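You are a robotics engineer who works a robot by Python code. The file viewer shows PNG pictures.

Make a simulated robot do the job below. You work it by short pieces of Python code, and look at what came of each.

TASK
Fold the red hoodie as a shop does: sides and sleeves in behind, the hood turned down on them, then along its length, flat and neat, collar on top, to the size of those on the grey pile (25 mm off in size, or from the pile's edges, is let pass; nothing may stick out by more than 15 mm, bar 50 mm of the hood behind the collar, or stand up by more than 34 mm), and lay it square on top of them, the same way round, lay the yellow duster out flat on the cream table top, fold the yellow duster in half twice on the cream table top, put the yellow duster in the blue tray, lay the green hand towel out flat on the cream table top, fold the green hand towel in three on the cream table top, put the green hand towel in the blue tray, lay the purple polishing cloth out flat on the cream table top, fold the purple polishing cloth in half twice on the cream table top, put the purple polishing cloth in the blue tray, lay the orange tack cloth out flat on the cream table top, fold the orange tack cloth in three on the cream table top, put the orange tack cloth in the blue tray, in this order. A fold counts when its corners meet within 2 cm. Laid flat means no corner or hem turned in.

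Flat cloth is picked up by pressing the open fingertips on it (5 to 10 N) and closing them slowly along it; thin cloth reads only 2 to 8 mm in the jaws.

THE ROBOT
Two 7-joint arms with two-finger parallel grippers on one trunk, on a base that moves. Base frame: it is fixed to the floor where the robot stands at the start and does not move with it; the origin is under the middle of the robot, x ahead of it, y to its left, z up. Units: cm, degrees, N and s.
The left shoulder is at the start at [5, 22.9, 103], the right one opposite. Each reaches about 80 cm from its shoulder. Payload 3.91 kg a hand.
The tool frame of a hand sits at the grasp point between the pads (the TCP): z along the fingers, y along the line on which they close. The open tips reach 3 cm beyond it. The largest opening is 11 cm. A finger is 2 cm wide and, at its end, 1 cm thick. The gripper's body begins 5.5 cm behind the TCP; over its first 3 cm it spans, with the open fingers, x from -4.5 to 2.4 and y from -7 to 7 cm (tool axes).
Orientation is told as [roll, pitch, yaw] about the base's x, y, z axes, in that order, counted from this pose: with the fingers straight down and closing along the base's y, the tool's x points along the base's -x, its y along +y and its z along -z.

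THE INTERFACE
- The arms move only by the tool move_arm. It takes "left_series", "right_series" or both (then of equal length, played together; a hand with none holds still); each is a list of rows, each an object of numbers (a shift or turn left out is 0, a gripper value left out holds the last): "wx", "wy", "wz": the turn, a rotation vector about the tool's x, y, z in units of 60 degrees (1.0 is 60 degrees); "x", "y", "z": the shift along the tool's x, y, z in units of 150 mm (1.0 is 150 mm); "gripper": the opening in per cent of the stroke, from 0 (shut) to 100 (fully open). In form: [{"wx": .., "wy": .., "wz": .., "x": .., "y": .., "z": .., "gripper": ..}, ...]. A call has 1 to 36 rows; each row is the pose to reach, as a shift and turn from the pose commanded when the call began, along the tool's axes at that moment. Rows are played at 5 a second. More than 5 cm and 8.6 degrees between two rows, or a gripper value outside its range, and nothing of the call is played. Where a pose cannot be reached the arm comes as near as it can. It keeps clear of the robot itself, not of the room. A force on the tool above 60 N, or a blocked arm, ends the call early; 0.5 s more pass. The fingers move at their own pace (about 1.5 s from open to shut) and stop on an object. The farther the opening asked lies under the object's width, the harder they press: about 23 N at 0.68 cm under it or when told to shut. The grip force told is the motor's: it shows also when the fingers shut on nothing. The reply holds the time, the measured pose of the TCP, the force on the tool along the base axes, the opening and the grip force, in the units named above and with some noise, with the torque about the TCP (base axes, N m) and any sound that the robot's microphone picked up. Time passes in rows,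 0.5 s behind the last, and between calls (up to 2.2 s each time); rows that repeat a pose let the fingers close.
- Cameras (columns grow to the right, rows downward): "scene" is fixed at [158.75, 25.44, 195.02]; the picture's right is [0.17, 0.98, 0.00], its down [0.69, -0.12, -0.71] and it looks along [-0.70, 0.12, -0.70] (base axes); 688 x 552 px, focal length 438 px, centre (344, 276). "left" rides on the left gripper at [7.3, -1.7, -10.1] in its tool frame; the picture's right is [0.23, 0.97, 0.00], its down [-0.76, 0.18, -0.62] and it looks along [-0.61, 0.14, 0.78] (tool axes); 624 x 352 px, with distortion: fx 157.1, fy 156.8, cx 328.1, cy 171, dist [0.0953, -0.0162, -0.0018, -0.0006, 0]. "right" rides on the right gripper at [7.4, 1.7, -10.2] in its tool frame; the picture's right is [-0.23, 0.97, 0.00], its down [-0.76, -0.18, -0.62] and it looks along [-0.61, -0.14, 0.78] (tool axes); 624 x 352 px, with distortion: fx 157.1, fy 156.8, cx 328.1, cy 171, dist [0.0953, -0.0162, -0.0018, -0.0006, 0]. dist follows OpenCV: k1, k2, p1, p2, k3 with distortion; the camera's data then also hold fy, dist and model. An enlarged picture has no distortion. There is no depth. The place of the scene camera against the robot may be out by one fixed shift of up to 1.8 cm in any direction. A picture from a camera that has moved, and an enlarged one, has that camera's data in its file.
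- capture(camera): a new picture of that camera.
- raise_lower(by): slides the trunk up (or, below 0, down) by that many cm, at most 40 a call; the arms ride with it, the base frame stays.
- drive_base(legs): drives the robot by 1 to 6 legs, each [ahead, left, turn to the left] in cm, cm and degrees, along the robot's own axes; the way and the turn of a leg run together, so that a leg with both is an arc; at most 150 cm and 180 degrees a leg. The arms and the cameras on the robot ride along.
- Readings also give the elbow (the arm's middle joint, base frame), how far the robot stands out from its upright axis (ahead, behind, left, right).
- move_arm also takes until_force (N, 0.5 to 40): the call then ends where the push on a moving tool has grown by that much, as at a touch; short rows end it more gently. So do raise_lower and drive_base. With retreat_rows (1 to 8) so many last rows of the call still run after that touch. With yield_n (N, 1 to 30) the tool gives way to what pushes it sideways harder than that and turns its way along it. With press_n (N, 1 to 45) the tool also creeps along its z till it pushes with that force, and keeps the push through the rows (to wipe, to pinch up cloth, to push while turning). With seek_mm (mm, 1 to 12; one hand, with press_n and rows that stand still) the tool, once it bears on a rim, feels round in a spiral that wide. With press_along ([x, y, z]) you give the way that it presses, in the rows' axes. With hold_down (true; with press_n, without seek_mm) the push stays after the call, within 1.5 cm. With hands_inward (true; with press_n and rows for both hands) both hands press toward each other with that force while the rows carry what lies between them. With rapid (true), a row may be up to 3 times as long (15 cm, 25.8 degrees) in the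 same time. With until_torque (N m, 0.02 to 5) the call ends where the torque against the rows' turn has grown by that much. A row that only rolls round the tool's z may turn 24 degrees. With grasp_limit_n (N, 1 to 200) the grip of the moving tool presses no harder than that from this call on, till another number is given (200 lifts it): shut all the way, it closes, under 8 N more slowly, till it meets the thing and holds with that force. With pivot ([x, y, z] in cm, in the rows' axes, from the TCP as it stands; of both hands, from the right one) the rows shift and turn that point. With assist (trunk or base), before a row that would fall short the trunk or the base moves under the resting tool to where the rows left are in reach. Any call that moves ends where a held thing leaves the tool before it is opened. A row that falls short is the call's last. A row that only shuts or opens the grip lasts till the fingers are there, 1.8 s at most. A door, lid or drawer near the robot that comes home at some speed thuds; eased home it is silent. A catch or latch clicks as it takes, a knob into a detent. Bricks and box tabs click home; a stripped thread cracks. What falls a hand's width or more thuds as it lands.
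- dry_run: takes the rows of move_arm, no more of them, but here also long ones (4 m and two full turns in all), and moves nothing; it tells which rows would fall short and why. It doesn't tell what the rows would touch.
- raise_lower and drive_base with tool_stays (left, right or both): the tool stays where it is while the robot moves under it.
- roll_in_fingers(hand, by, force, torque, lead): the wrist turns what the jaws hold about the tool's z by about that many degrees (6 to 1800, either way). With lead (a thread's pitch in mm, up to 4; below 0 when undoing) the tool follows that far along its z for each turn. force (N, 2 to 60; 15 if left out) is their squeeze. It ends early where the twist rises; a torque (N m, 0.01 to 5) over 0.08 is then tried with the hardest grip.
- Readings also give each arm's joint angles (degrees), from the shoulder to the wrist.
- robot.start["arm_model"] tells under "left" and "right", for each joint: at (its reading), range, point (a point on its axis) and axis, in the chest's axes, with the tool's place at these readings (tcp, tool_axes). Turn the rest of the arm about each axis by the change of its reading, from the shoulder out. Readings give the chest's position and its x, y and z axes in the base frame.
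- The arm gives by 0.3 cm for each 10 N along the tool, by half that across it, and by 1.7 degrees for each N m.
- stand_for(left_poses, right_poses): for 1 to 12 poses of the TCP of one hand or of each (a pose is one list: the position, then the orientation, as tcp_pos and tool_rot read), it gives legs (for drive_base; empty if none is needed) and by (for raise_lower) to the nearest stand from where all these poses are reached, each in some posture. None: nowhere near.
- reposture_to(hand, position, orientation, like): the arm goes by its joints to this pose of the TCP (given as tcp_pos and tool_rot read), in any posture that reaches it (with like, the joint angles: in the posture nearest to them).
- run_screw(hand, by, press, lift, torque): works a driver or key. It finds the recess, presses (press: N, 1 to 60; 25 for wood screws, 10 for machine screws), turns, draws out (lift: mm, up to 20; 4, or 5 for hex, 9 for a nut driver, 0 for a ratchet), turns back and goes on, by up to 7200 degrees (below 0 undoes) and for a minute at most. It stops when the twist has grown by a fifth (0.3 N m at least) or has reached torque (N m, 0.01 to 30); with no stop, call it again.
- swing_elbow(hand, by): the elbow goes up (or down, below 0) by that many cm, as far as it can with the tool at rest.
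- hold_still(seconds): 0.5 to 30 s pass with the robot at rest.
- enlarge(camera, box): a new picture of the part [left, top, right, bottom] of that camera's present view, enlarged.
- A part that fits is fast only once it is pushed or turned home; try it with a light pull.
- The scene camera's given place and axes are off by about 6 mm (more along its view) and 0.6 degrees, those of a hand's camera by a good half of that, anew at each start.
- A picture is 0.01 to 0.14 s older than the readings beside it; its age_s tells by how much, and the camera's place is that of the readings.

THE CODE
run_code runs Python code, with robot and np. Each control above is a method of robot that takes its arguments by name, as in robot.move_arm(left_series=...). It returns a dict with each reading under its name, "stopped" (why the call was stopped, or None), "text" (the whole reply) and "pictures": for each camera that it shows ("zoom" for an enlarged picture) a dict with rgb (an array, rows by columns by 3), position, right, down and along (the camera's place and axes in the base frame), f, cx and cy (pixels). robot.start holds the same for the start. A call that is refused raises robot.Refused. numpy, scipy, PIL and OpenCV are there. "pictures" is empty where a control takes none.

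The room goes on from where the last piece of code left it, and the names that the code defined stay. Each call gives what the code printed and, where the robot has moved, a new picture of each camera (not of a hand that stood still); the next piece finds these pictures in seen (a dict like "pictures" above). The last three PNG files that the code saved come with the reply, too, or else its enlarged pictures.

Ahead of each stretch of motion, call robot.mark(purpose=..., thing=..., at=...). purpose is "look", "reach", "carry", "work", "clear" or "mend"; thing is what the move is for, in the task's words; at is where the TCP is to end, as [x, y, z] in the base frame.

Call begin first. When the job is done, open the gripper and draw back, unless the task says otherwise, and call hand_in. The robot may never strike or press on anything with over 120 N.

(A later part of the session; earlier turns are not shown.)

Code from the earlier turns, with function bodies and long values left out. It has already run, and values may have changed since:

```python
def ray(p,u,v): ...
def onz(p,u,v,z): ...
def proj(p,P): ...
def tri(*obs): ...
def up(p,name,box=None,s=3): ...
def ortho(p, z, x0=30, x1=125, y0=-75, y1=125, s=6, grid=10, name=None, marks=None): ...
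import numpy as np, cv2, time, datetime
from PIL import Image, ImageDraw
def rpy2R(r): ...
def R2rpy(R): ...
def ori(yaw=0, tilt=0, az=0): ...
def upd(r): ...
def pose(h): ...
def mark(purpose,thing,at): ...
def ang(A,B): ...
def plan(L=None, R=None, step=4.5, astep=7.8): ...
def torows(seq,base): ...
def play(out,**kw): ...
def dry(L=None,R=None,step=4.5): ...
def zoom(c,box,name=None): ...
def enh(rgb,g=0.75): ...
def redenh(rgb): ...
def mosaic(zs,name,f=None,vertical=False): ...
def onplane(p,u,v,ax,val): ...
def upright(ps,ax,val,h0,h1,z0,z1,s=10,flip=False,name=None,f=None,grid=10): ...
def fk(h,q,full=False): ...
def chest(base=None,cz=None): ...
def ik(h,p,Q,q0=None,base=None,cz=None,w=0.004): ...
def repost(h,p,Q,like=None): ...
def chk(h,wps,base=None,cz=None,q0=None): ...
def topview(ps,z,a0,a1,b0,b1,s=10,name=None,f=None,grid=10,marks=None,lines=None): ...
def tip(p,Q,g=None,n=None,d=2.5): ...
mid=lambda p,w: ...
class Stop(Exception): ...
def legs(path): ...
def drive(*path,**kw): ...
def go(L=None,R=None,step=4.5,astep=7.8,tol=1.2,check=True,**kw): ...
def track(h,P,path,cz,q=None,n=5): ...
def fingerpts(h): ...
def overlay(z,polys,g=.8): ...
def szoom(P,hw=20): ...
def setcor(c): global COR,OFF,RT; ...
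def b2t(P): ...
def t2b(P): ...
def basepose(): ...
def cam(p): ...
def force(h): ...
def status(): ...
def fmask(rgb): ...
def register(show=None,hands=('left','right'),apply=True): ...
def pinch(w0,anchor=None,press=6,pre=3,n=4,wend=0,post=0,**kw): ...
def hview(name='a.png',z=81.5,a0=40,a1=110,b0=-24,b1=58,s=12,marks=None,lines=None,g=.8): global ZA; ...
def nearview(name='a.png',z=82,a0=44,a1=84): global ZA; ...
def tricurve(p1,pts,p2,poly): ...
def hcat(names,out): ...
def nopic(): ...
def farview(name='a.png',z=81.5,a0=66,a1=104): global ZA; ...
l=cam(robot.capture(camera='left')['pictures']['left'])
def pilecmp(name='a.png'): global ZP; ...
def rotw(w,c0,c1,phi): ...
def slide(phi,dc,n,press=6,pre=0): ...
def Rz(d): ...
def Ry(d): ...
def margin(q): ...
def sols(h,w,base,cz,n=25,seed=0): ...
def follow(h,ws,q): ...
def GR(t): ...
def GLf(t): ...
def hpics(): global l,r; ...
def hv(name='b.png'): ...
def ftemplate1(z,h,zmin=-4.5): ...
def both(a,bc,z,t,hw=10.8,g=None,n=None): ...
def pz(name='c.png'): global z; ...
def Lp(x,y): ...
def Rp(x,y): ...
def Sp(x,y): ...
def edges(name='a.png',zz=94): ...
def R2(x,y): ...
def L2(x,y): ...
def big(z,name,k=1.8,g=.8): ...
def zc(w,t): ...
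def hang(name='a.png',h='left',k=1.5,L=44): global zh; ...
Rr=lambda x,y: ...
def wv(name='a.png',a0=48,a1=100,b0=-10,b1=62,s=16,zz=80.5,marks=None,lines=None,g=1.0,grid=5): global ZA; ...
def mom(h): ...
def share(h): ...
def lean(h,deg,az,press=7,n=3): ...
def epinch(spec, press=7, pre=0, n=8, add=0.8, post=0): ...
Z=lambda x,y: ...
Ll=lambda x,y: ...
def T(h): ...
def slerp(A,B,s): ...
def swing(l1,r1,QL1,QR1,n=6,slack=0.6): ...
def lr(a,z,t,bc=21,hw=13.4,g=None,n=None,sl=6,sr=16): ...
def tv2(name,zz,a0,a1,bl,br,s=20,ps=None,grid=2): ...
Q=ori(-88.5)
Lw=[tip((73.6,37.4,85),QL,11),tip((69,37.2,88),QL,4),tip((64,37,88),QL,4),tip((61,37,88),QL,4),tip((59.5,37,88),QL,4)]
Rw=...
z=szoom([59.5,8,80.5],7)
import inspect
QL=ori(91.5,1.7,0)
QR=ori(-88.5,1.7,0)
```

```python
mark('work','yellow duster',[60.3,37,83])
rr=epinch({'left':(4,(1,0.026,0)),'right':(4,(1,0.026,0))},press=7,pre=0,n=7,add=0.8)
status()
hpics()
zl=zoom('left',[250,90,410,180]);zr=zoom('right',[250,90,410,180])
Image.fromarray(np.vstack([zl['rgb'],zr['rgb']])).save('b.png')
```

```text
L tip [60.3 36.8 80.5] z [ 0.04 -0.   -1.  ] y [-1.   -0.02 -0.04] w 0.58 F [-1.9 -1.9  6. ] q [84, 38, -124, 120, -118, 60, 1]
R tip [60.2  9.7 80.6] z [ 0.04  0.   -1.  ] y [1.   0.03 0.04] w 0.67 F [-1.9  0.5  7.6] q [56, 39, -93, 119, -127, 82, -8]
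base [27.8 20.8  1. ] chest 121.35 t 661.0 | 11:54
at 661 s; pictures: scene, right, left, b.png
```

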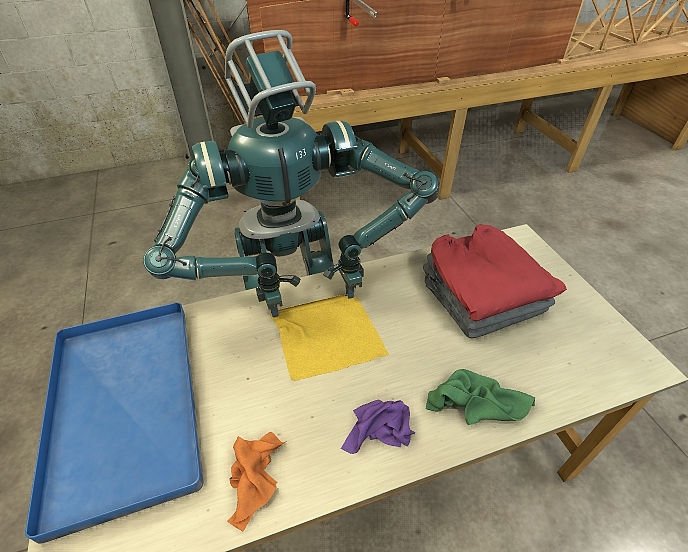

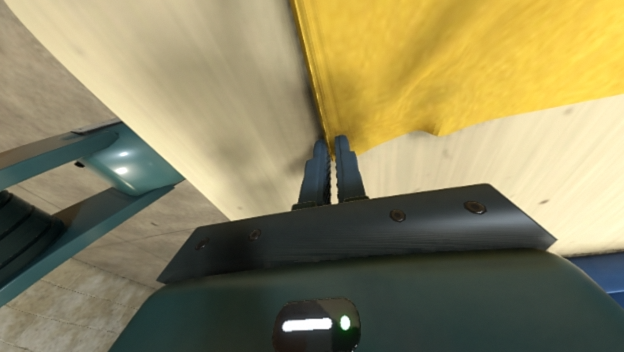

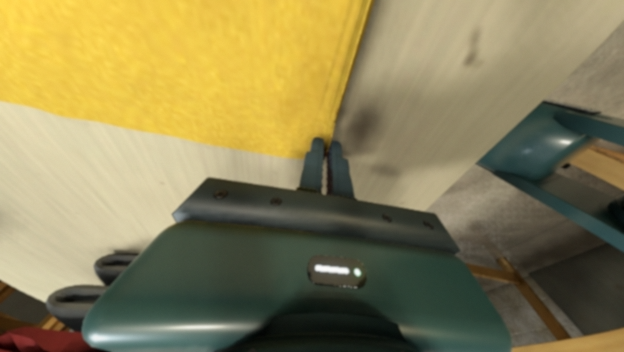

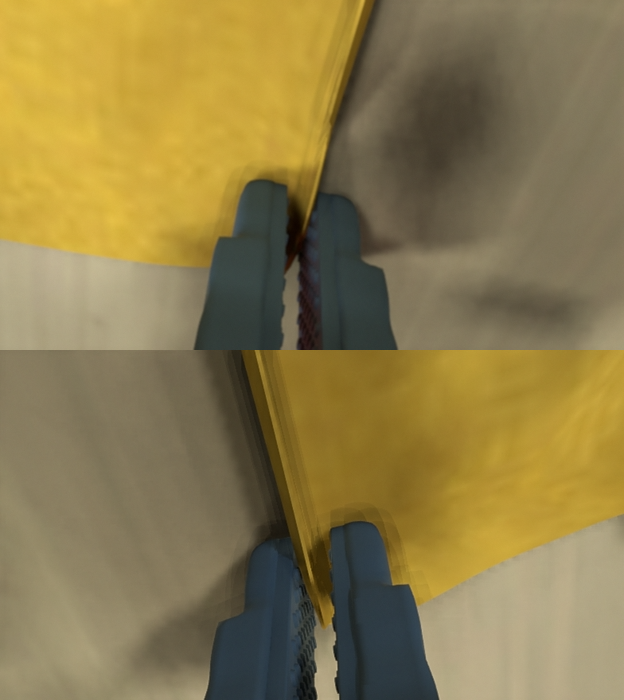

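```python
def fq(yaw,t): return Ry(-t)@ori(yaw)
print(fq(91.5,10)[:,2])
def f2(a,z,t,bl,br,g=None,n=None): return tip((a,bl,z),fq(91.5,t),g,n),tip((a,br,z),fq(-88.5,t),g,n)
W=[f2(61.3,84.5,0,36.9,9.75,0),f2(65.5,89,-3,37,9.8),f2(72.5,91.3,-7,37.2,9.9),f2(79.5,89.5,-10,37.5,10.1),f2(83.5,85.5,-12,37.7,10.3)]
E=f2(86.3,81.3,-12,37.7,10.3)
chk('left',[w[0] for w in W]+[E[0]]);chk('right',[w[1] for w in W]+[E[1]])
print(dry(L=[w[0] for w in W]+[E[0]],R=[w[1] for w in W]+[E[1]]))
status()
```

```text
[ 0.17364818  0.         -0.98480775]
l [61. 37. 87.] [  89   41 -121  121 -109   64   -4] err 0.0 elbow [ 57.  63. 120.]
l [66. 37. 91.] [  94   40 -116  114  -94   69  -16] err 0.0 elbow [ 57.  63. 122.]
l [73. 37. 94.] [  93   35 -111   96  -83   75  -31] err 0.0 elbow [ 59.  61. 122.]
l [80. 38. 92.] [  88   25 -108   70  -78   79  -47] err 0.0 elbow [ 61.  56. 120.]
l [84. 38. 88.] [  82   15 -107   46  -76   81  -60] err 0.0 elbow [ 63.  50. 116.]
l [87. 38. 84.] [  73   -3 -106    8  -75   82  -79] err 0.4 elbow [ 62.  41. 112.]
r [61. 10. 87.] [  61   39  -89  120 -119   86   -9] err 0.0 elbow [ 56. -20. 109.]
r [66. 10. 91.] [  66   37  -84  113 -107   91  -16] err 0.0 elbow [ 57. -19. 111.]
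r [73. 10. 94.] [  71   31  -80   95 -100   94  -28] err 0.0 elbow [ 60. -16. 113.]
r [80. 10. 92.] [ 72  21 -80  70 -99  94 -43] err 0.0 elbow [ 62. -11. 113.]
r [84. 10. 88.] [ 72  11 -81  45 -99  91 -57] err 0.0 elbow [ 63.  -5. 112.]
r [87. 10. 84.] [  71   -7  -82    8 -100   84  -76] err 0.5 elbow [ 62.   4. 112.]
dry 11 rows: left hand would fall short: row 11 (row 11: the arm is stretched; short by 0.9 cm and 0.0 degrees; the last pose is in reach with the trunk moved by -5.0 cm; with assist the robot looks for a place from which the rows are in reach)
right hand would fall short: row 11 (row 11: the arm is stretched; short by 0.9 cm and 0.0 degrees; the last pose is in reach with the trunk moved by -5.0 cm; with assist the robot looks for a place from which the rows are in reach)
{'stopped': None, 'text': 'left hand would fall short: row 11 (row 11: the arm is stretched; short by 0.9 cm and 0.0 degrees; the last pose is in reach with the trunk moved by -5.0 cm; with assist the robot looks for a place from which the rows are in reach)\nright hand would fall short: row 11 (row 11: the arm is stretched; short by 0.9 cm and 0.0 degrees; the last pose is in reach with the trunk moved by -5.0 cm; with assist the robot looks for a place from which the rows are in reach)', 'left hand would fall short': 'row 11 (row 11: the arm is stretched; short by 0.9 cm and 0.0 degrees; the last pose is in reach with the trunk moved by -5.0 cm; with assist the robot looks for a place from which the rows are in reach)', 'right hand would fall short': 'row 11 (row 11: the arm is stretched; short by 0.9 cm and 0.0 degrees; the last pose is in reach with the trunk moved by -5.0 cm; with assist the robot looks for a place from which the rows are in reach)', 'pictures': {}}
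L tip [60.3 36.8 80.5] z [ 0.04 -0.   -1.  ] y [-1.   -0.02 -0.04] w 0.58 F [-1.9 -1.9  6. ] q [84, 38, -124, 120, -118, 60, 1]
R tip [60.2  9.7 80.6] z [ 0.04  0.   -1.  ] y [1.   0.03 0.04] w 0.67 F [-1.9  0.5  7.6] q [56, 39, -93, 119, -127, 82, -8]
base [27.8 20.8  1. ] chest 121.35 t 661.0 | 11:54
at 661 s; pictures: scene
```

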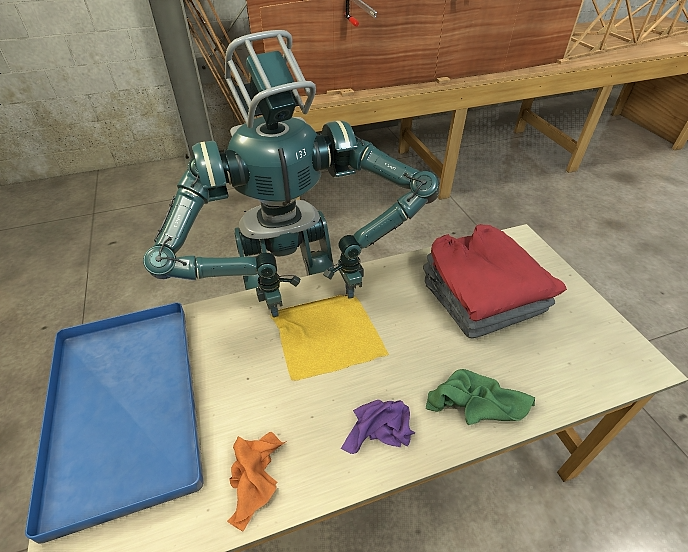

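```python
mark('work','yellow duster',[86.3,37.7,83.8])
W=[f2(61.3,84.5,0,36.9,9.75,0),f2(65.5,89,-2,37,9.8),f2(72.5,91.3,-4,37.2,9.9),f2(79.5,89.5,-5,37.5,10.1),f2(83.5,85.5,-5,37.7,10.3)]
go(L=[w[0] for w in W],R=[w[1] for w in W],step=3.2)
status()
hpics();tv2('b.png',80.3,70,96,(28,46),(2,20),s=26)
z=szoom([80,23,84],32);big(z,'a.png',1.5)
```

```text
L tip [83.4 37.8 85.5] z [-0.08  0.01 -1.  ] y [-1.   -0.03  0.08] w 0.19 F [0.  0.1 0.2] q [83, 19, -109, 57, -81, 72, -52]
R tip [83.5 10.4 85.4] z [-0.08 -0.   -1.  ] y [ 1.    0.03 -0.08] w 0.18 F [-0.7 -0.5  0. ] q [70, 16, -82, 56, -104, 85, -50]
base [27.8 20.8  1. ] chest 121.73 t 664.0 | 11:54
at 664 s; pictures: scene, right, left, b.png, a.png
```

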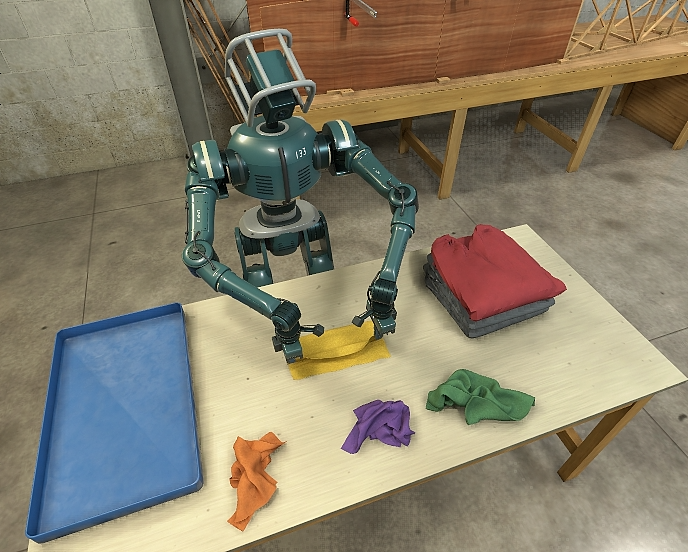

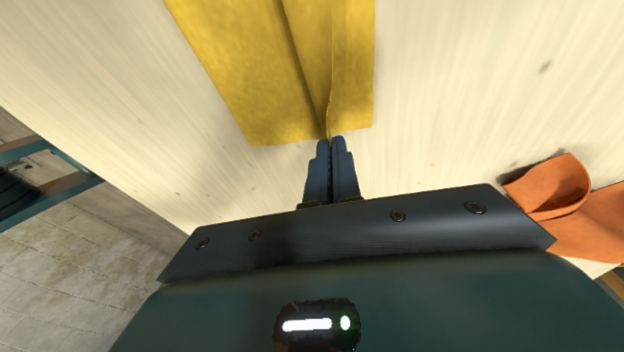

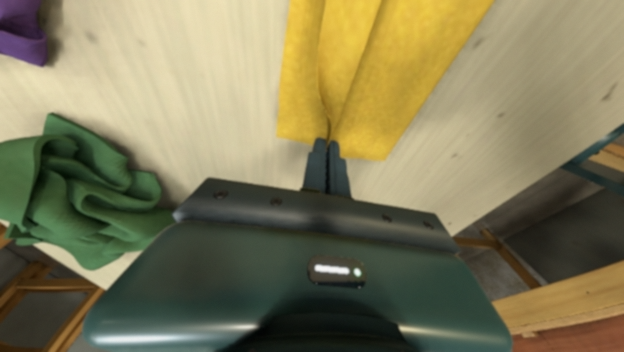

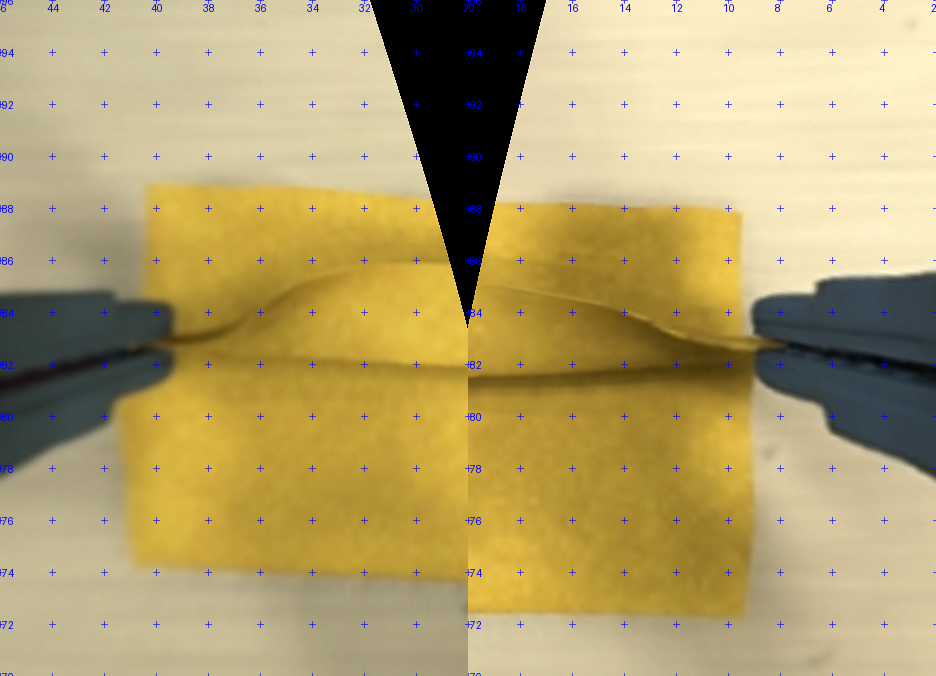

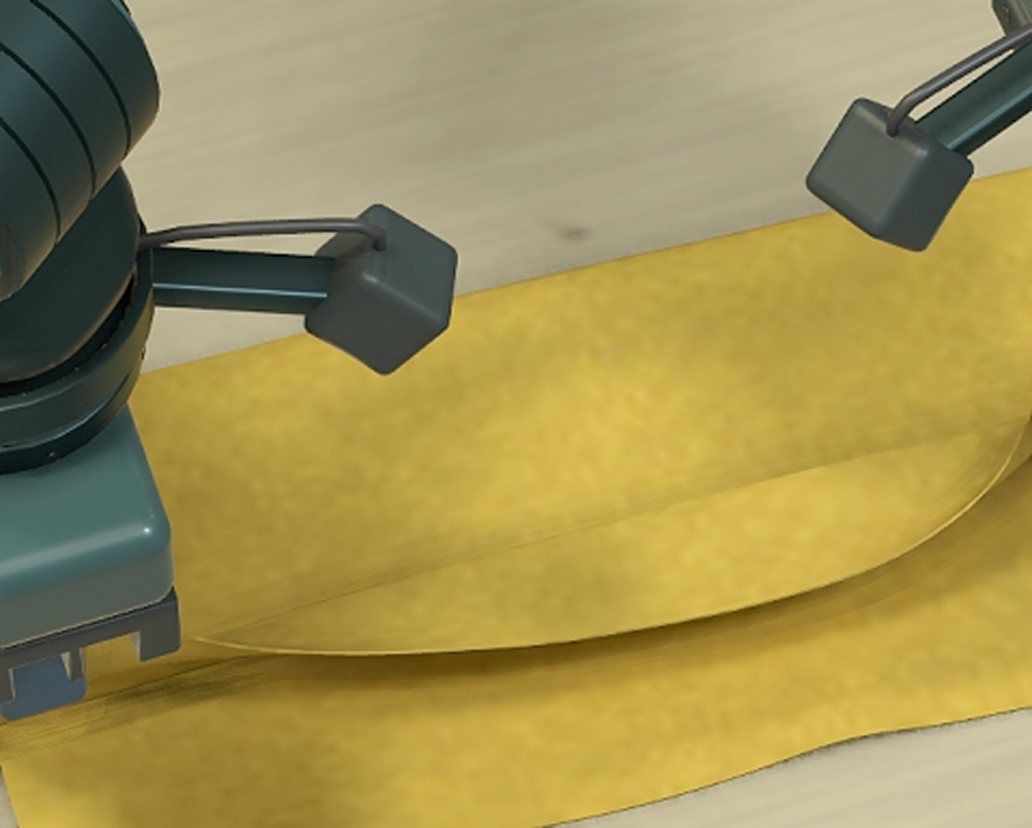

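```python
def f3(al,ar,z,t,bl,br,g=None,n=None): return tip((al,bl,z),fq(91.5,t),g,n),tip((ar,br,z),fq(-88.5,t),g,n)
W=[f3(85.5,84.9,82.8,-5,38.5,11.1),f3(85.9,85.2,81.3,-4,38.6,11.3)]
go(L=[w[0] for w in W],R=[w[1] for w in W],step=2)
mark('clear','yellow duster',[89,38.6,91])
W=[f3(87.2,86.5,81.3,0,38.6,11.3,3,4),f3(90,89.3,81.5,6,38.6,11.3,3,3),f3(89,88.5,88,6,38.6,11.3,3)]
go(L=[w[0] for w in W],R=[w[1] for w in W],step=3.2)
status()
hpics();tv2('b.png',80.4,70,96,(28,46),(2,20),s=26)
z=szoom([80,23,84],32);big(z,'a.png',1.5)
```

```text
L tip [88.9 38.6 88. ] z [ 0.11 -0.   -0.99] y [-0.99 -0.03 -0.11] w 3.0 F [-0.9  0.4 -0.9] q [86, 19, -109, 55, -85, 66, -53]
R tip [88.7 11.2 88. ] z [ 0.1   0.   -0.99] y [0.99 0.03 0.1 ] w 2.98 F [-0.3 -0.2 -0.5] q [74, 14, -84, 54, -108, 78, -50]
base [27.8 20.8  1. ] chest 121.66 t 668.1 | 11:55
at 668 s; pictures: scene, right, left, b.png, a.png
```

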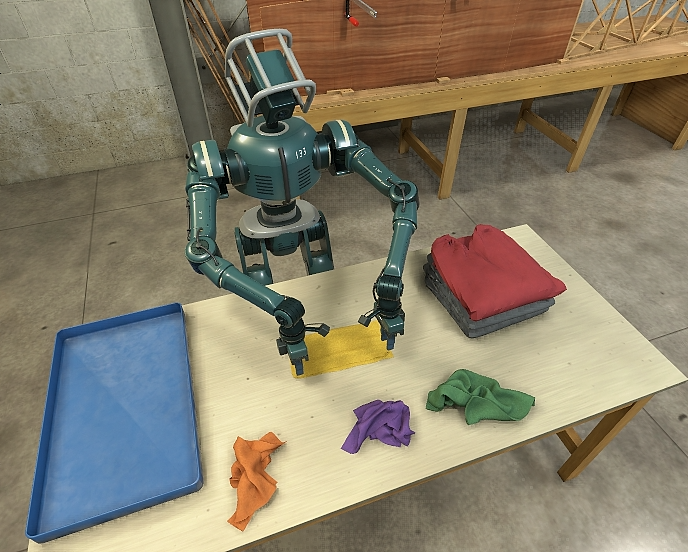

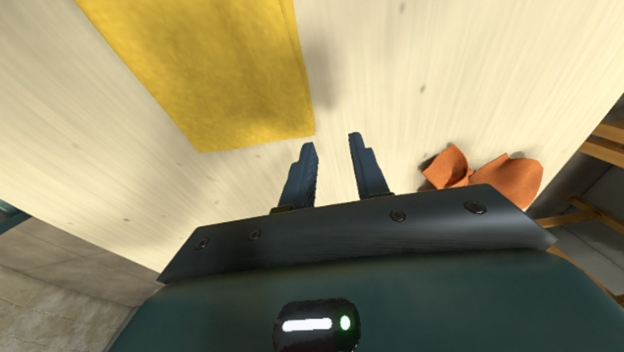

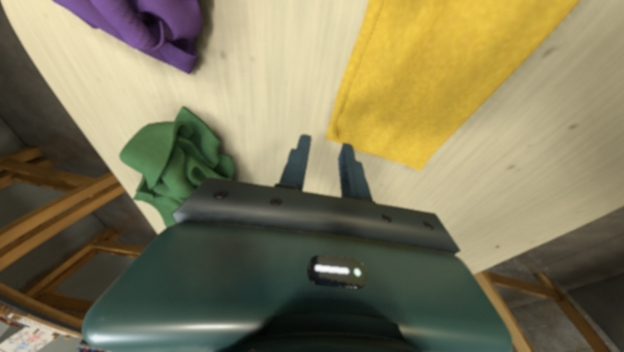

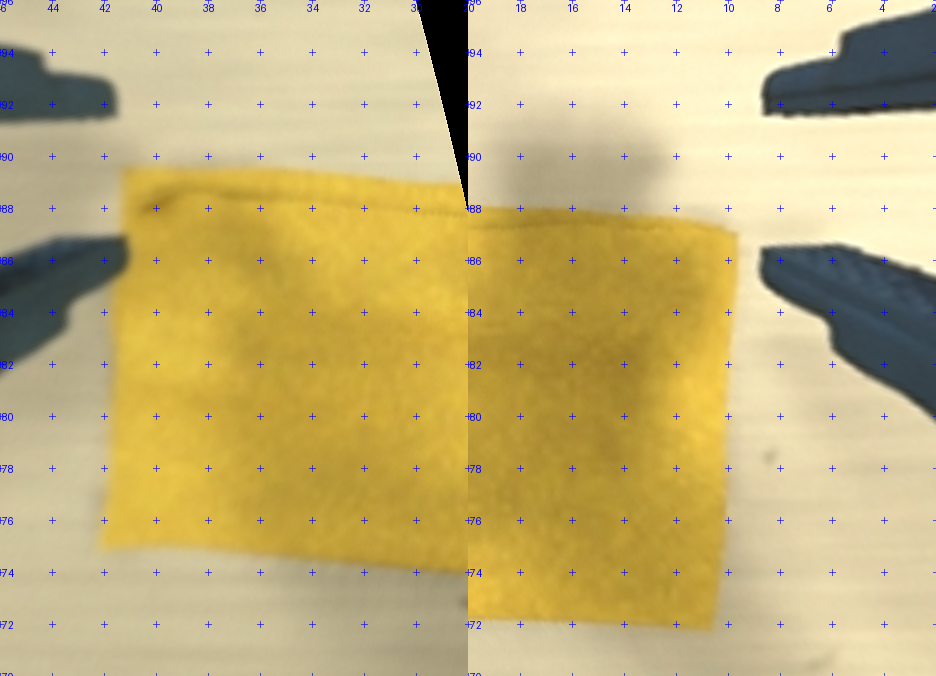

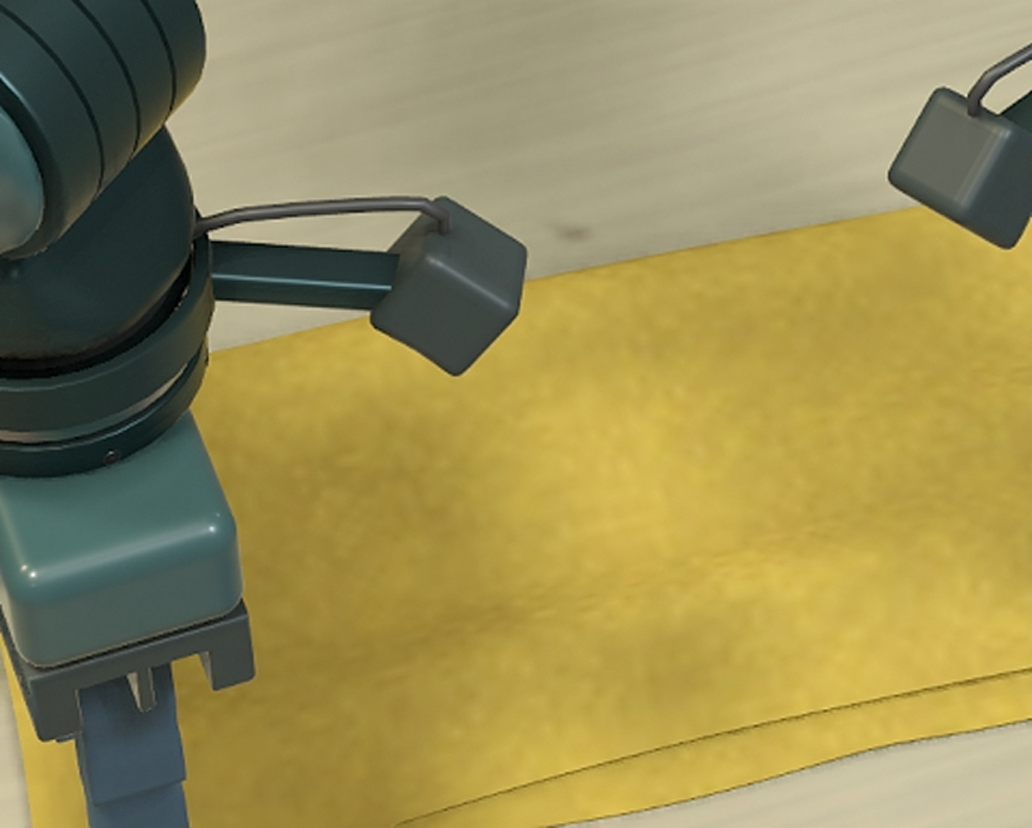

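```python
zl=zoom('left',[290,90,440,175]);zr=zoom('right',[190,80,340,165])
tv2('b.png',80.4,82,94,(34,46),(4,16),s=42,ps=(zl,zr),grid=2)
wv('a.png',66,96,2,48,s=22,zz=80.4,grid=5);
```

```text
at 668 s; pictures: b.png, a.png
```

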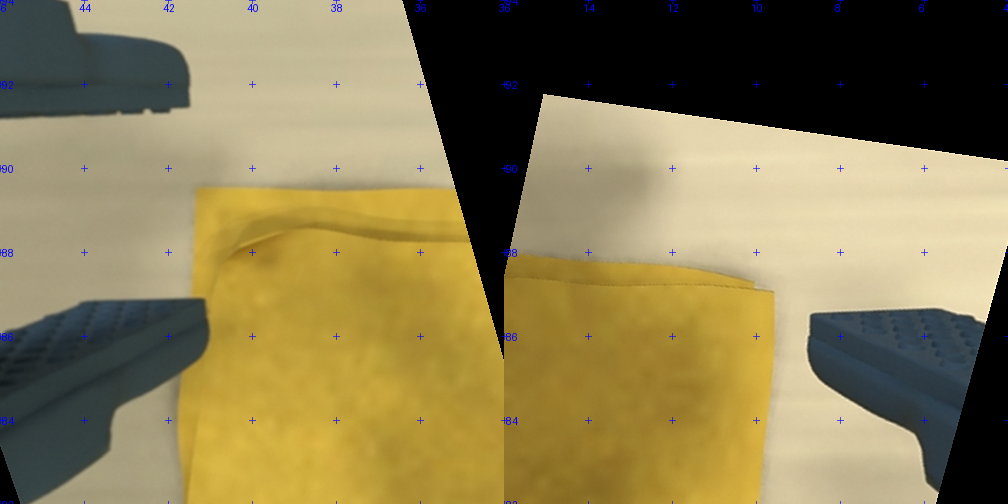

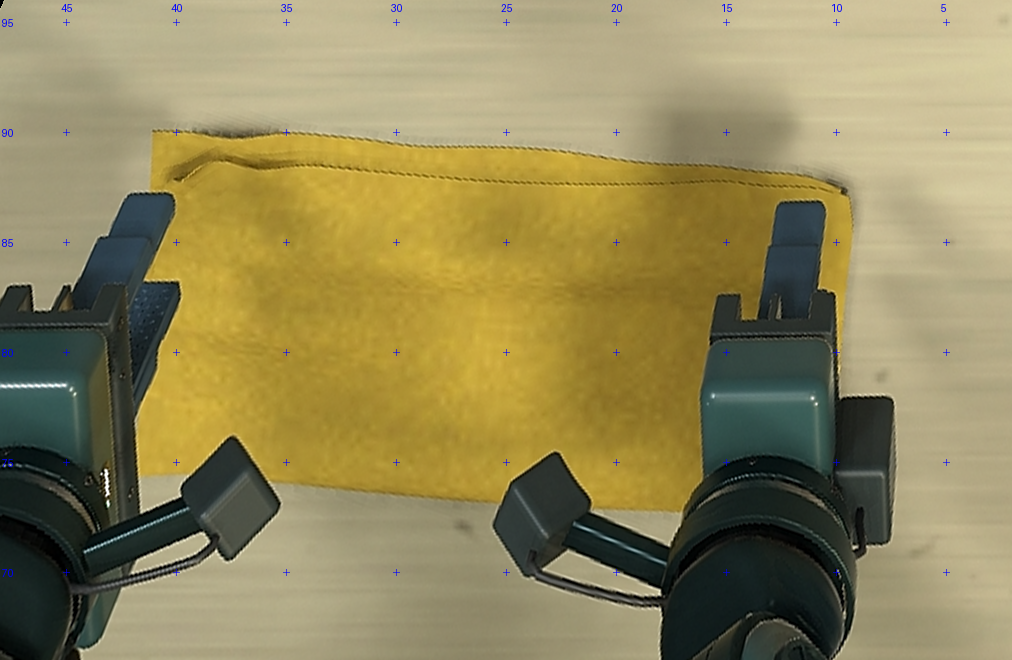

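```python
mark('mend','yellow duster',[91.5,41,83.7])
QL=fq(100,8)
Lw=[tip((85.2,38.8,84),QL,3),tip((84.6,38.8,81.2),QL,3),tip((88,39.8,81.15),QL,3,3),tip((91.8,41.0,81.15),QL,3,3),tip((90,42,88),ori(125,6,0),4)]
Rw=[tip((80,0,94),ori(-70,0,0),4),tip((66,-8,96),ori(-45,0,0),4)]
print(dry(L=Lw,R=Rw)['text'])
go(L=Lw,R=Rw,step=3.5)
status();hpics()
topview([l],80.4,70,96,28,50,s=30,name='b.png',grid=2)
wv('a.png',66,96,2,48,s=22,zz=80.4,grid=5);
```

```text
Traceback (most recent call last):
  File "code238", line 5, in <module>
    print(dry(L=Lw,R=Rw)['text'])
          ~~~^^^^^^^^^^^
IndexError: list index out of range
at 668 s; pictures: none, as the robot has not moved
```

```python
import traceback,dis
try: dry(L=Lw,R=Rw)
except Exception: traceback.print_exc()
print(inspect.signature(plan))
try:
    o=plan(Lw,Rw,3.5,7.8);print({h:len(s) for h,s in o.items()})
except Exception: traceback.print_exc()
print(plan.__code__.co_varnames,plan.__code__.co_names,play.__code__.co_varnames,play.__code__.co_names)
```

```text
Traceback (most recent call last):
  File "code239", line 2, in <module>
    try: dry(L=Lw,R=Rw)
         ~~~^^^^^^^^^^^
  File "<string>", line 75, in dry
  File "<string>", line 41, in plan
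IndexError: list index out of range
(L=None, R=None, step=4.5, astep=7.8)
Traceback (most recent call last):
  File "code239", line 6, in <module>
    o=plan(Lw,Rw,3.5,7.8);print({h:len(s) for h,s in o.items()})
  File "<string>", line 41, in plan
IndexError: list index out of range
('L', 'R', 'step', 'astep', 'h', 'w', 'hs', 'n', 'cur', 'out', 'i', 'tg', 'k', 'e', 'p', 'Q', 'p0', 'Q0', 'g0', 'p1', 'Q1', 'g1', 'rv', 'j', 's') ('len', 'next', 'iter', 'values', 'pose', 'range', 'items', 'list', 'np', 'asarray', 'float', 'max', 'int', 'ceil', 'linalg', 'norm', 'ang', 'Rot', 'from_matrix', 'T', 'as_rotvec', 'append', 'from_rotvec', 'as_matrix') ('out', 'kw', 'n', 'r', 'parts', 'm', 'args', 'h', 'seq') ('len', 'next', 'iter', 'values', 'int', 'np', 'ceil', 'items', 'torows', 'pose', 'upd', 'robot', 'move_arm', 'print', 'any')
at 668 s; pictures: none, as the robot has not moved
```

```python
_plan0=plan
def plan(L=None,R=None,step=4.5,astep=7.8):
    if L and R and len(L)!=len(R):
        o={**_plan0(L,None,step,astep),**_plan0(None,R,step,astep)};n=max(map(len,o.values()))
        return {h:s+[s[-1]]*(n-len(s)) for h,s in o.items()}
    return _plan0(L,R,step,astep)
print(dry(L=Lw,R=Rw)['text'])
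go(L=Lw,R=Rw,step=3.5)
status();hpics()
topview([l],80.4,70,96,28,50,s=30,name='b.png',grid=2)
wv('a.png',66,96,2,48,s=22,zz=80.4,grid=5);
```

```text
dry 13 rows: every row is in reach
every row is in reach
L tip [89.8 41.9 88. ] z [ 0.11  0.   -0.99] y [-0.81 -0.58 -0.09] w 3.96 F [-0.6  0.5  1.1] q [85, 21, -108, 51, -85, 66, -24]
R tip [65.5 -8.1 95.7] z [ 0.01  0.   -1.  ] y [0.71 0.71 0.01] w 3.97 F [0.1 0.2 0.1] q [74, 72, -80, 122, -98, 87, -84]
base [27.8 20.8  1. ] chest 121.66 t 671.1 | 11:57
at 671 s; pictures: scene, right, left, b.png, a.png
```

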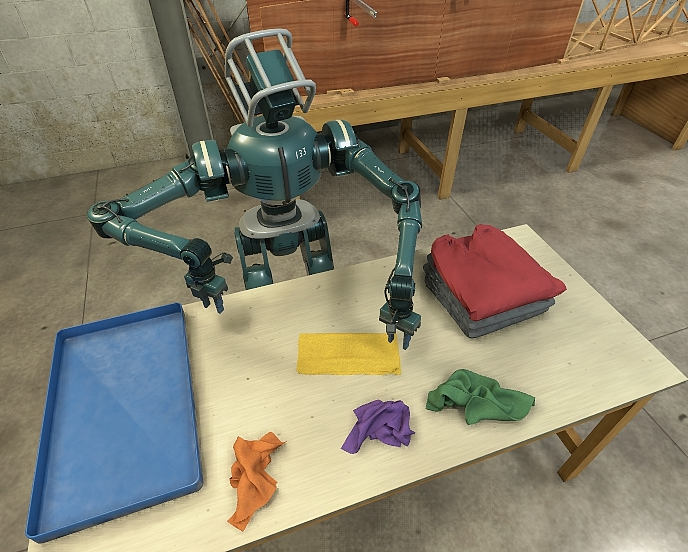

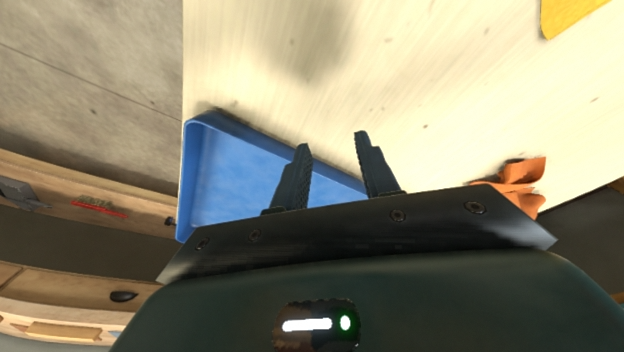

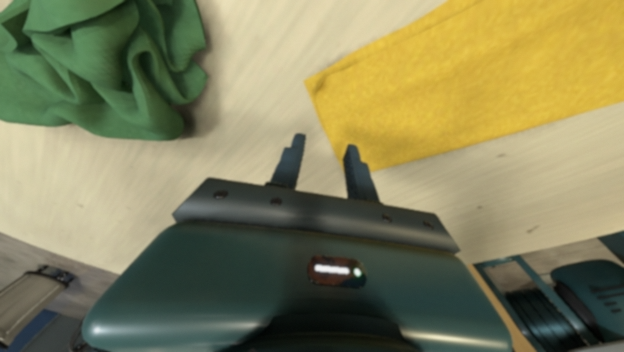

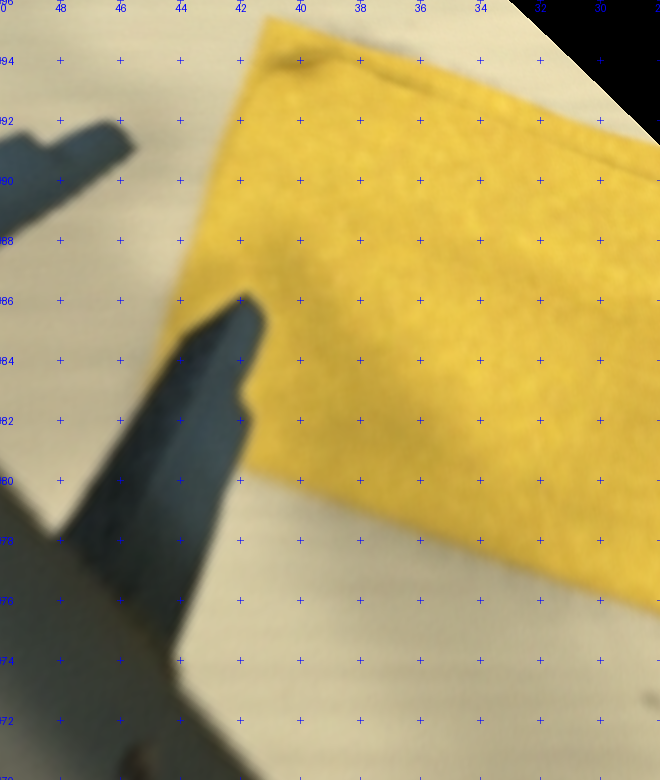

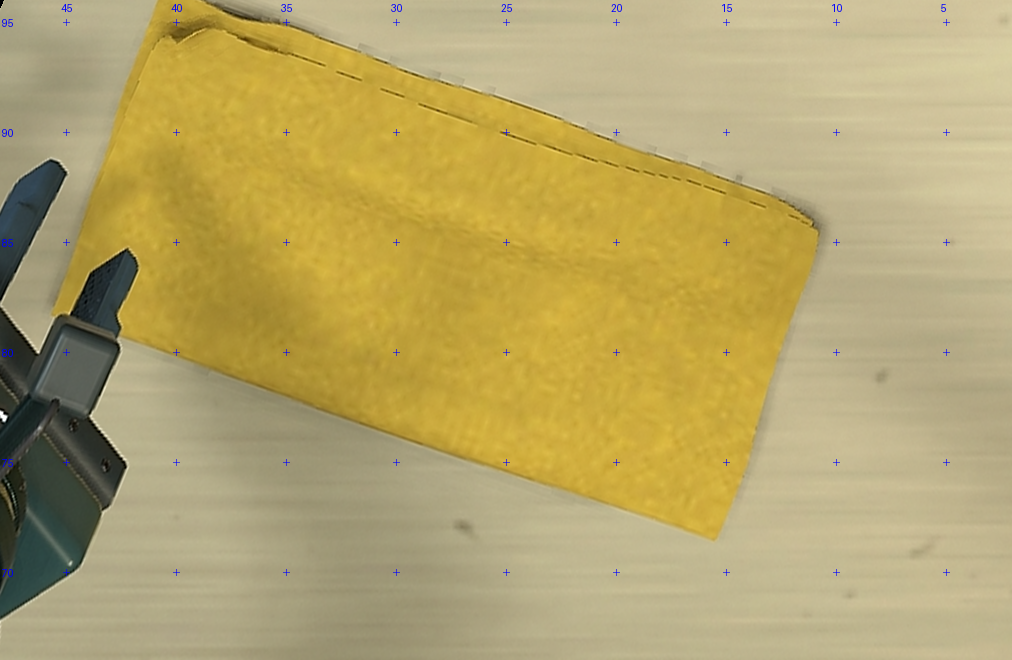

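```python
zl=zoom('left',[285,45,365,110]);zs=szoom([94,40,80.5],8)
Image.fromarray(enh(zl['rgb'],1.0)).save('b.png');big(zs,'a.png',1.2,1.0)
print(zl['rgb'].shape,zs['rgb'].shape)
```

```text
(350, 624, 3) (552, 688, 3)
at 671 s; pictures: b.png, a.png
```

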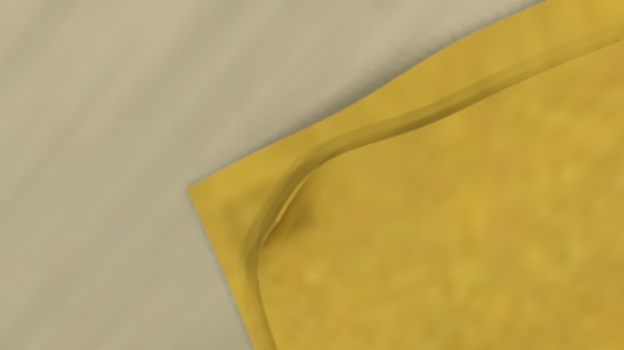

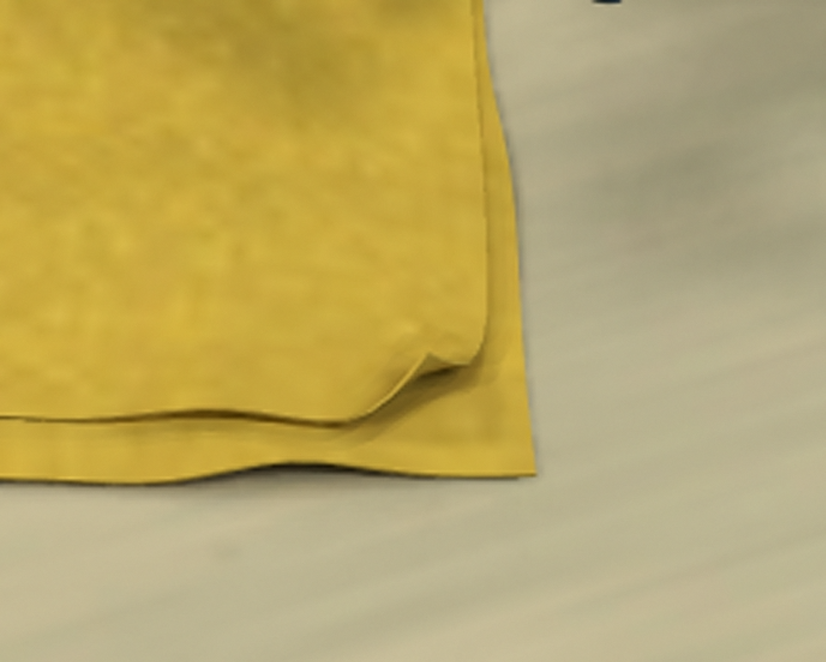

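```python
print('lower',tri((zl,188,188),(zs,536/1.2,475/1.2)),onz(zl,188,188,80.25),onz(zs,536/1.2,475/1.2,80.25))
print('tip',tri((zl,277,225),(zs,430/1.2,353/1.2)))
for uv in((325,162),(259,262)): print('crease',onz(zl,*uv,80.45))
def ftip(p,Q,w,u,g=None,n=None):
    # pose whose finger on the side u (unit vector from the middle) has the front edge of its tip at p
    y=Q[:,1]*np.sign(Q[:,1]@np.asarray(u,float))
    return (np.asarray(p,float)-3*Q[:,2]-y*w/2,Q,g,n)
Q=ori(122,25,32)
print(Q.round(2))
chk('left',[ftip((92.5,39.3,81),Q,4,(-1,-.5,0)),ftip((95,41,81),Q,4,(-1,-.5,0))]);
```

```text
lower (array([95.57159698, 41.44479978, 78.37429221]), [0.09, 0.09]) [95.45274167 41.12712293 80.25      ] [96.61297367 40.69337862 80.25      ]
tip (array([93.77928266, 40.22590281, 79.87275115]), [0.07, 0.07])
crease [93.98565747 38.74479723 80.45      ]
crease [93.55186691 40.93929187 80.45      ]
[[ 0.53 -0.77  0.36]
 [-0.85 -0.48  0.22]
 [-0.   -0.42 -0.91]]
l [93. 40. 85.] [  80   10 -117   45 -104   55  -10] err 0.0 elbow [ 63.  48. 115.]
l [95. 41. 85.] [  77    6 -114   30 -100   53  -22] err 0.0 elbow [ 62.  46. 114.]
at 671 s; pictures: none, as the robot has not moved
```

```python
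mark('mend','yellow duster',[96,40.7,84.5])
Q=ori(105,24,15);u=(-1,-.27,0)
Lw=[ftip((91.3,39.2,83.5),Q,4,u),ftip((92.2,39.5,81.25),Q,4,u),ftip((93.8,39.9,81.2),Q,4,u,None,2),ftip((95.3,40.3,81.05),Q,4,u,None,2)]
print(dry(L=Lw)['text'])
go(L=Lw,step=3)
d=Q.T@np.array([0,0,-1.])
rr=upd(robot.move_arm(left_series=[{}]*4,press_n=5,press_along=[float(x) for x in d]))
status()
zl=zoom('left',[270,90,400,170]);Image.fromarray(enh(zl['rgb'],1.0)).save('b.png')
go(L=[tip((93,42,88.5),ori(130,12,15),4)])
status();hpics()
zs=szoom([94,40,80.5],12);big(zs,'a.png',1.2,1.0)
topview([l],80.4,76,100,30,52,s=30,name='c.png',grid=2);
```

```text
dry 9 rows: every row is in reach
every row is in reach
L tip [96.9 40.6 81.9] z [ 0.39  0.1  -0.91] y [-0.88 -0.23 -0.41] w 3.97 F [-1.3  0.6  6.7] q [74, 6, -111, 26, -94, 48, -46]
R tip [65.5 -8.1 95.7] z [ 0.01  0.01 -1.  ] y [0.71 0.71 0.01] w 3.97 F [ 0.1 -0.2  1. ] q [73, 72, -81, 122, -98, 86, -84]
base [27.8 20.8  1. ] chest 122.15 t 674.5 | 11:58
L tip [93.1 42.2 88.3] z [ 0.2   0.05 -0.98] y [-0.75 -0.64 -0.19] w 4.0 F [-1.   0.3 -0.5] q [84, 16, -108, 44, -89, 63, -21]
R tip [65.5 -8.1 95.7] z [ 0.01  0.   -1.  ] y [0.71 0.71 0.01] w 3.97 F [ 0.1 -0.2  0.4] q [73, 72, -81, 122, -98, 86, -84]
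base [27.8 20.8  1. ] chest 122.23 t 675.7 | 11:58
at 676 s; pictures: scene, left, b.png, a.png, c.png
```

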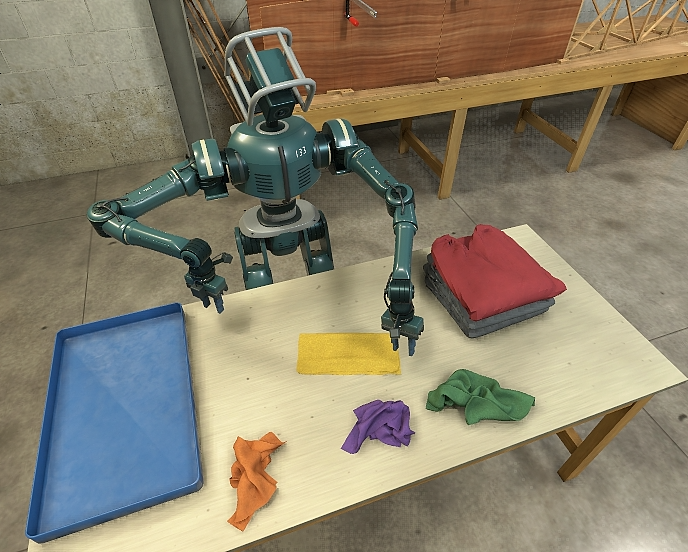

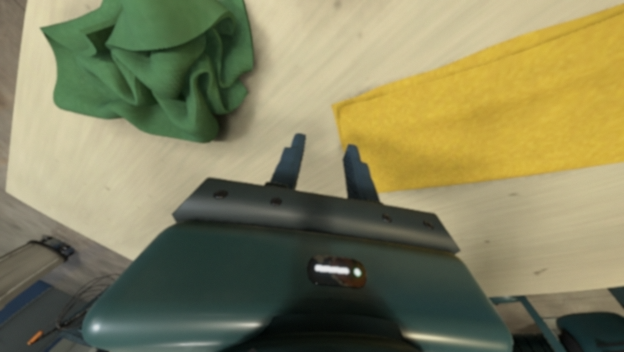

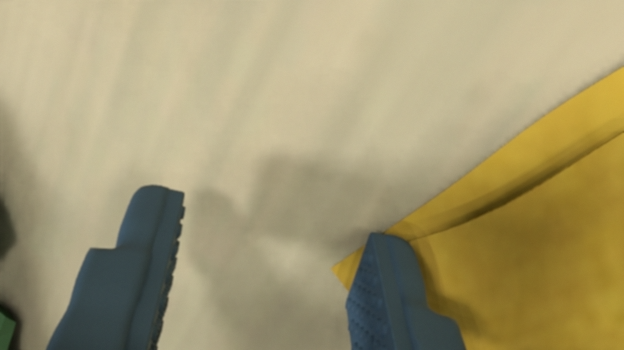

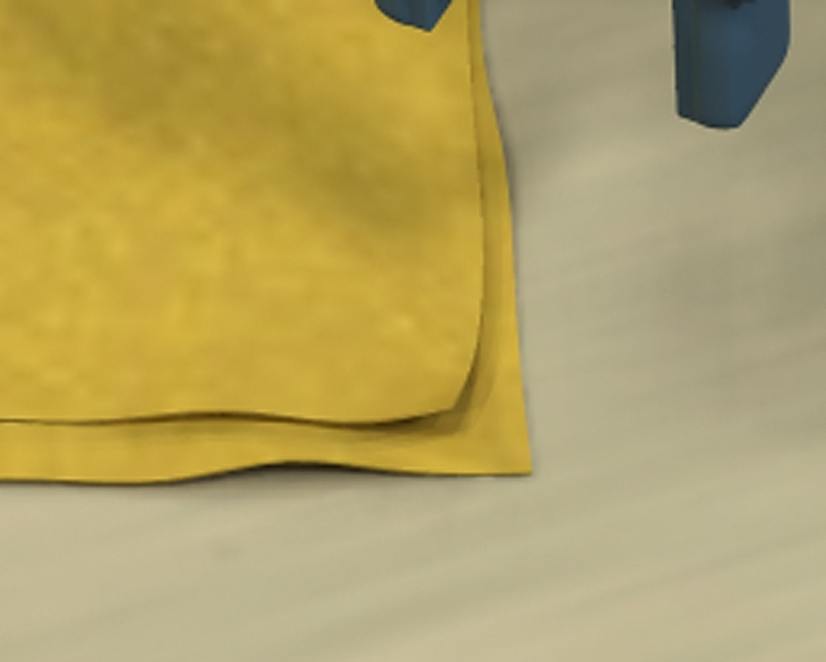

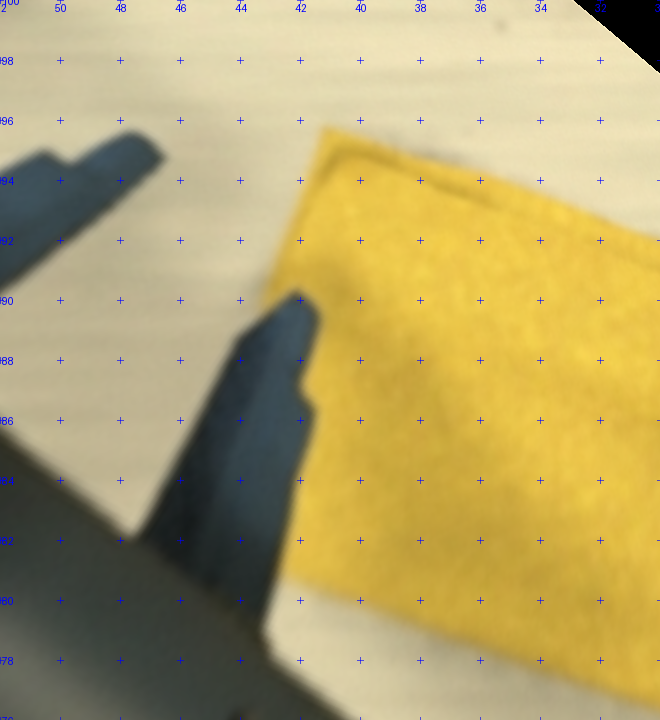

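```python
print(rr['text'][:1800])
u=np.array([.327,.945,0]);v=np.array([.945,-.327,0]);azu=np.degrees(np.arctan2(u[1],u[0]));print(azu)
c=np.array([88.6,43.45,0])-0.7*u+0.4*v
Q=ori(161,2.8,azu+180)
Lw=[tip(c+[0,0,85],Q,4.2),tip(c+[0,0,80.9],Q,4.2)]
e=np.array([78.15,13.3,0])+2.8*u+0.4*v
Le=[tip(e+[0,0,81.5],ori(161,8,azu))]
chk('left',Lw+Le);print(dry(L=Lw+[tip((c+e)/2+[0,0,92],ori(161))]+Le)['text'])
```

```text
time_s: 674.5
left_tcp_pos: [89.84, 54.43, 84.16]
left_tool_rot: [-23.9, 0.1, 112.6]
left_ft_force: [-1.4, 0.4, 6.7]
left_mean force: [-0.59, -0.08, 2.17]
left_moment: [-0.09, 0.15, 0.03]
left_width: 3.97
left_finger_force: 0.1
left_joint angles: [74.5, 5.7, -111.1, 26.3, -94.4, 47.5, -45.6]
left_elbow: [55.47, 55.46, 113.0]
right_tcp_pos: [66.16, 2.27, 98.23]
right_tool_rot: [0.6, -0.1, -37.4]
right_ft_force: [0.1, -0.2, 1.0]
right_mean force: [-0.41, 0.1, -0.02]
right_moment: [-0.01, 0.02, 0.05]
right_width: 3.97
right_finger_force: 0.0
right_joint angles: [73.1, 71.5, -80.8, 121.7, -98.3, 86.4, -83.7]
right_elbow: [48.96, -22.26, 118.88]
left joints allow a turn about the tool's z of: [120.0, -220.0]
trunk travel left (down, up): [-43.8, 6.5]
robot x, y, heading: [24.9, 25.89, 8.8]
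stands out: [72.8, 29.5, 30.9, 58.1]
chest position: [24.77, 26.07, 122.15]
chest axes: [[0.988, 0.1542, 0.0008], [-0.1542, 0.988, 0.0002], [-0.0007, -0.0003, 1.0]]
stops so far: 1
70.91275549480235
l [89. 43. 87.] [  79   18 -105   40  -80   71    1] err 0.0 elbow [ 62.  52. 116.]
l [89. 43. 83.] [  74   13 -104   30  -79   68   -4] err 0.0 elbow [ 62.  50. 113.]
l [79. 15. 84.] [  76  -15 -113   40  -91   72   39] err 0.0 elbow [ 61.  35. 114.]
dry 15 rows: every row is in reach
every row is in reach
at 676 s; pictures: scene
```

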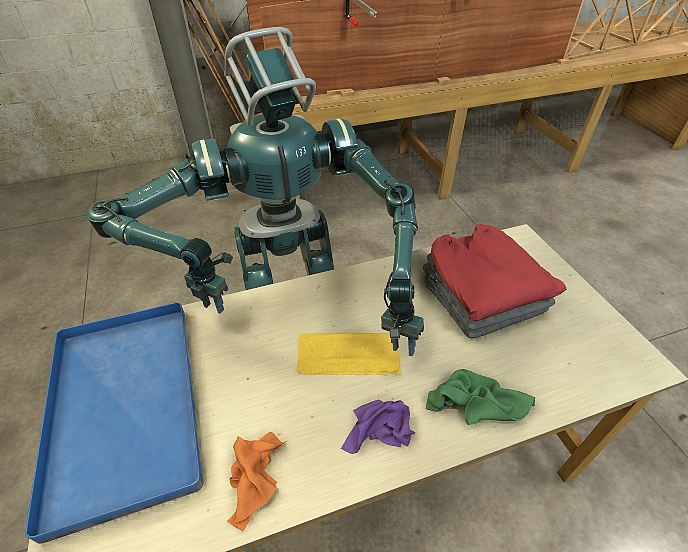

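```python
mark('reach','yellow duster',list(c[:2])+[83.3])
go(L=Lw,step=3)
rr=upd(robot.move_arm(left_series=[{}]*4,press_n=7))
status();print(share('left'),share('left')[0]@u)
hpics();topview([l],80.4,82,100,34,52,s=36,name='c.png',grid=2);
```

```text
L tip [88.8 42.4 80.6] z [-0.01 -0.04 -1.  ] y [-0.33 -0.94  0.04] w 4.24 F [-1.3  0.7  7.1] q [74, 11, -104, 27, -80, 68, -5]
R tip [65.5 -8.1 95.7] z [ 0.01  0.   -1.  ] y [0.71 0.71 0.01] w 3.97 F [ 1.1 -0.1 -0.1] q [73, 72, -81, 122, -98, 86, -84]
base [27.8 20.8  1. ] chest 122.03 t 678.6 | 11:59
(array([ 0.6 ,  2.95, -0.13]), 7.1) 2.98395
at 679 s; pictures: scene, left, c.png
```

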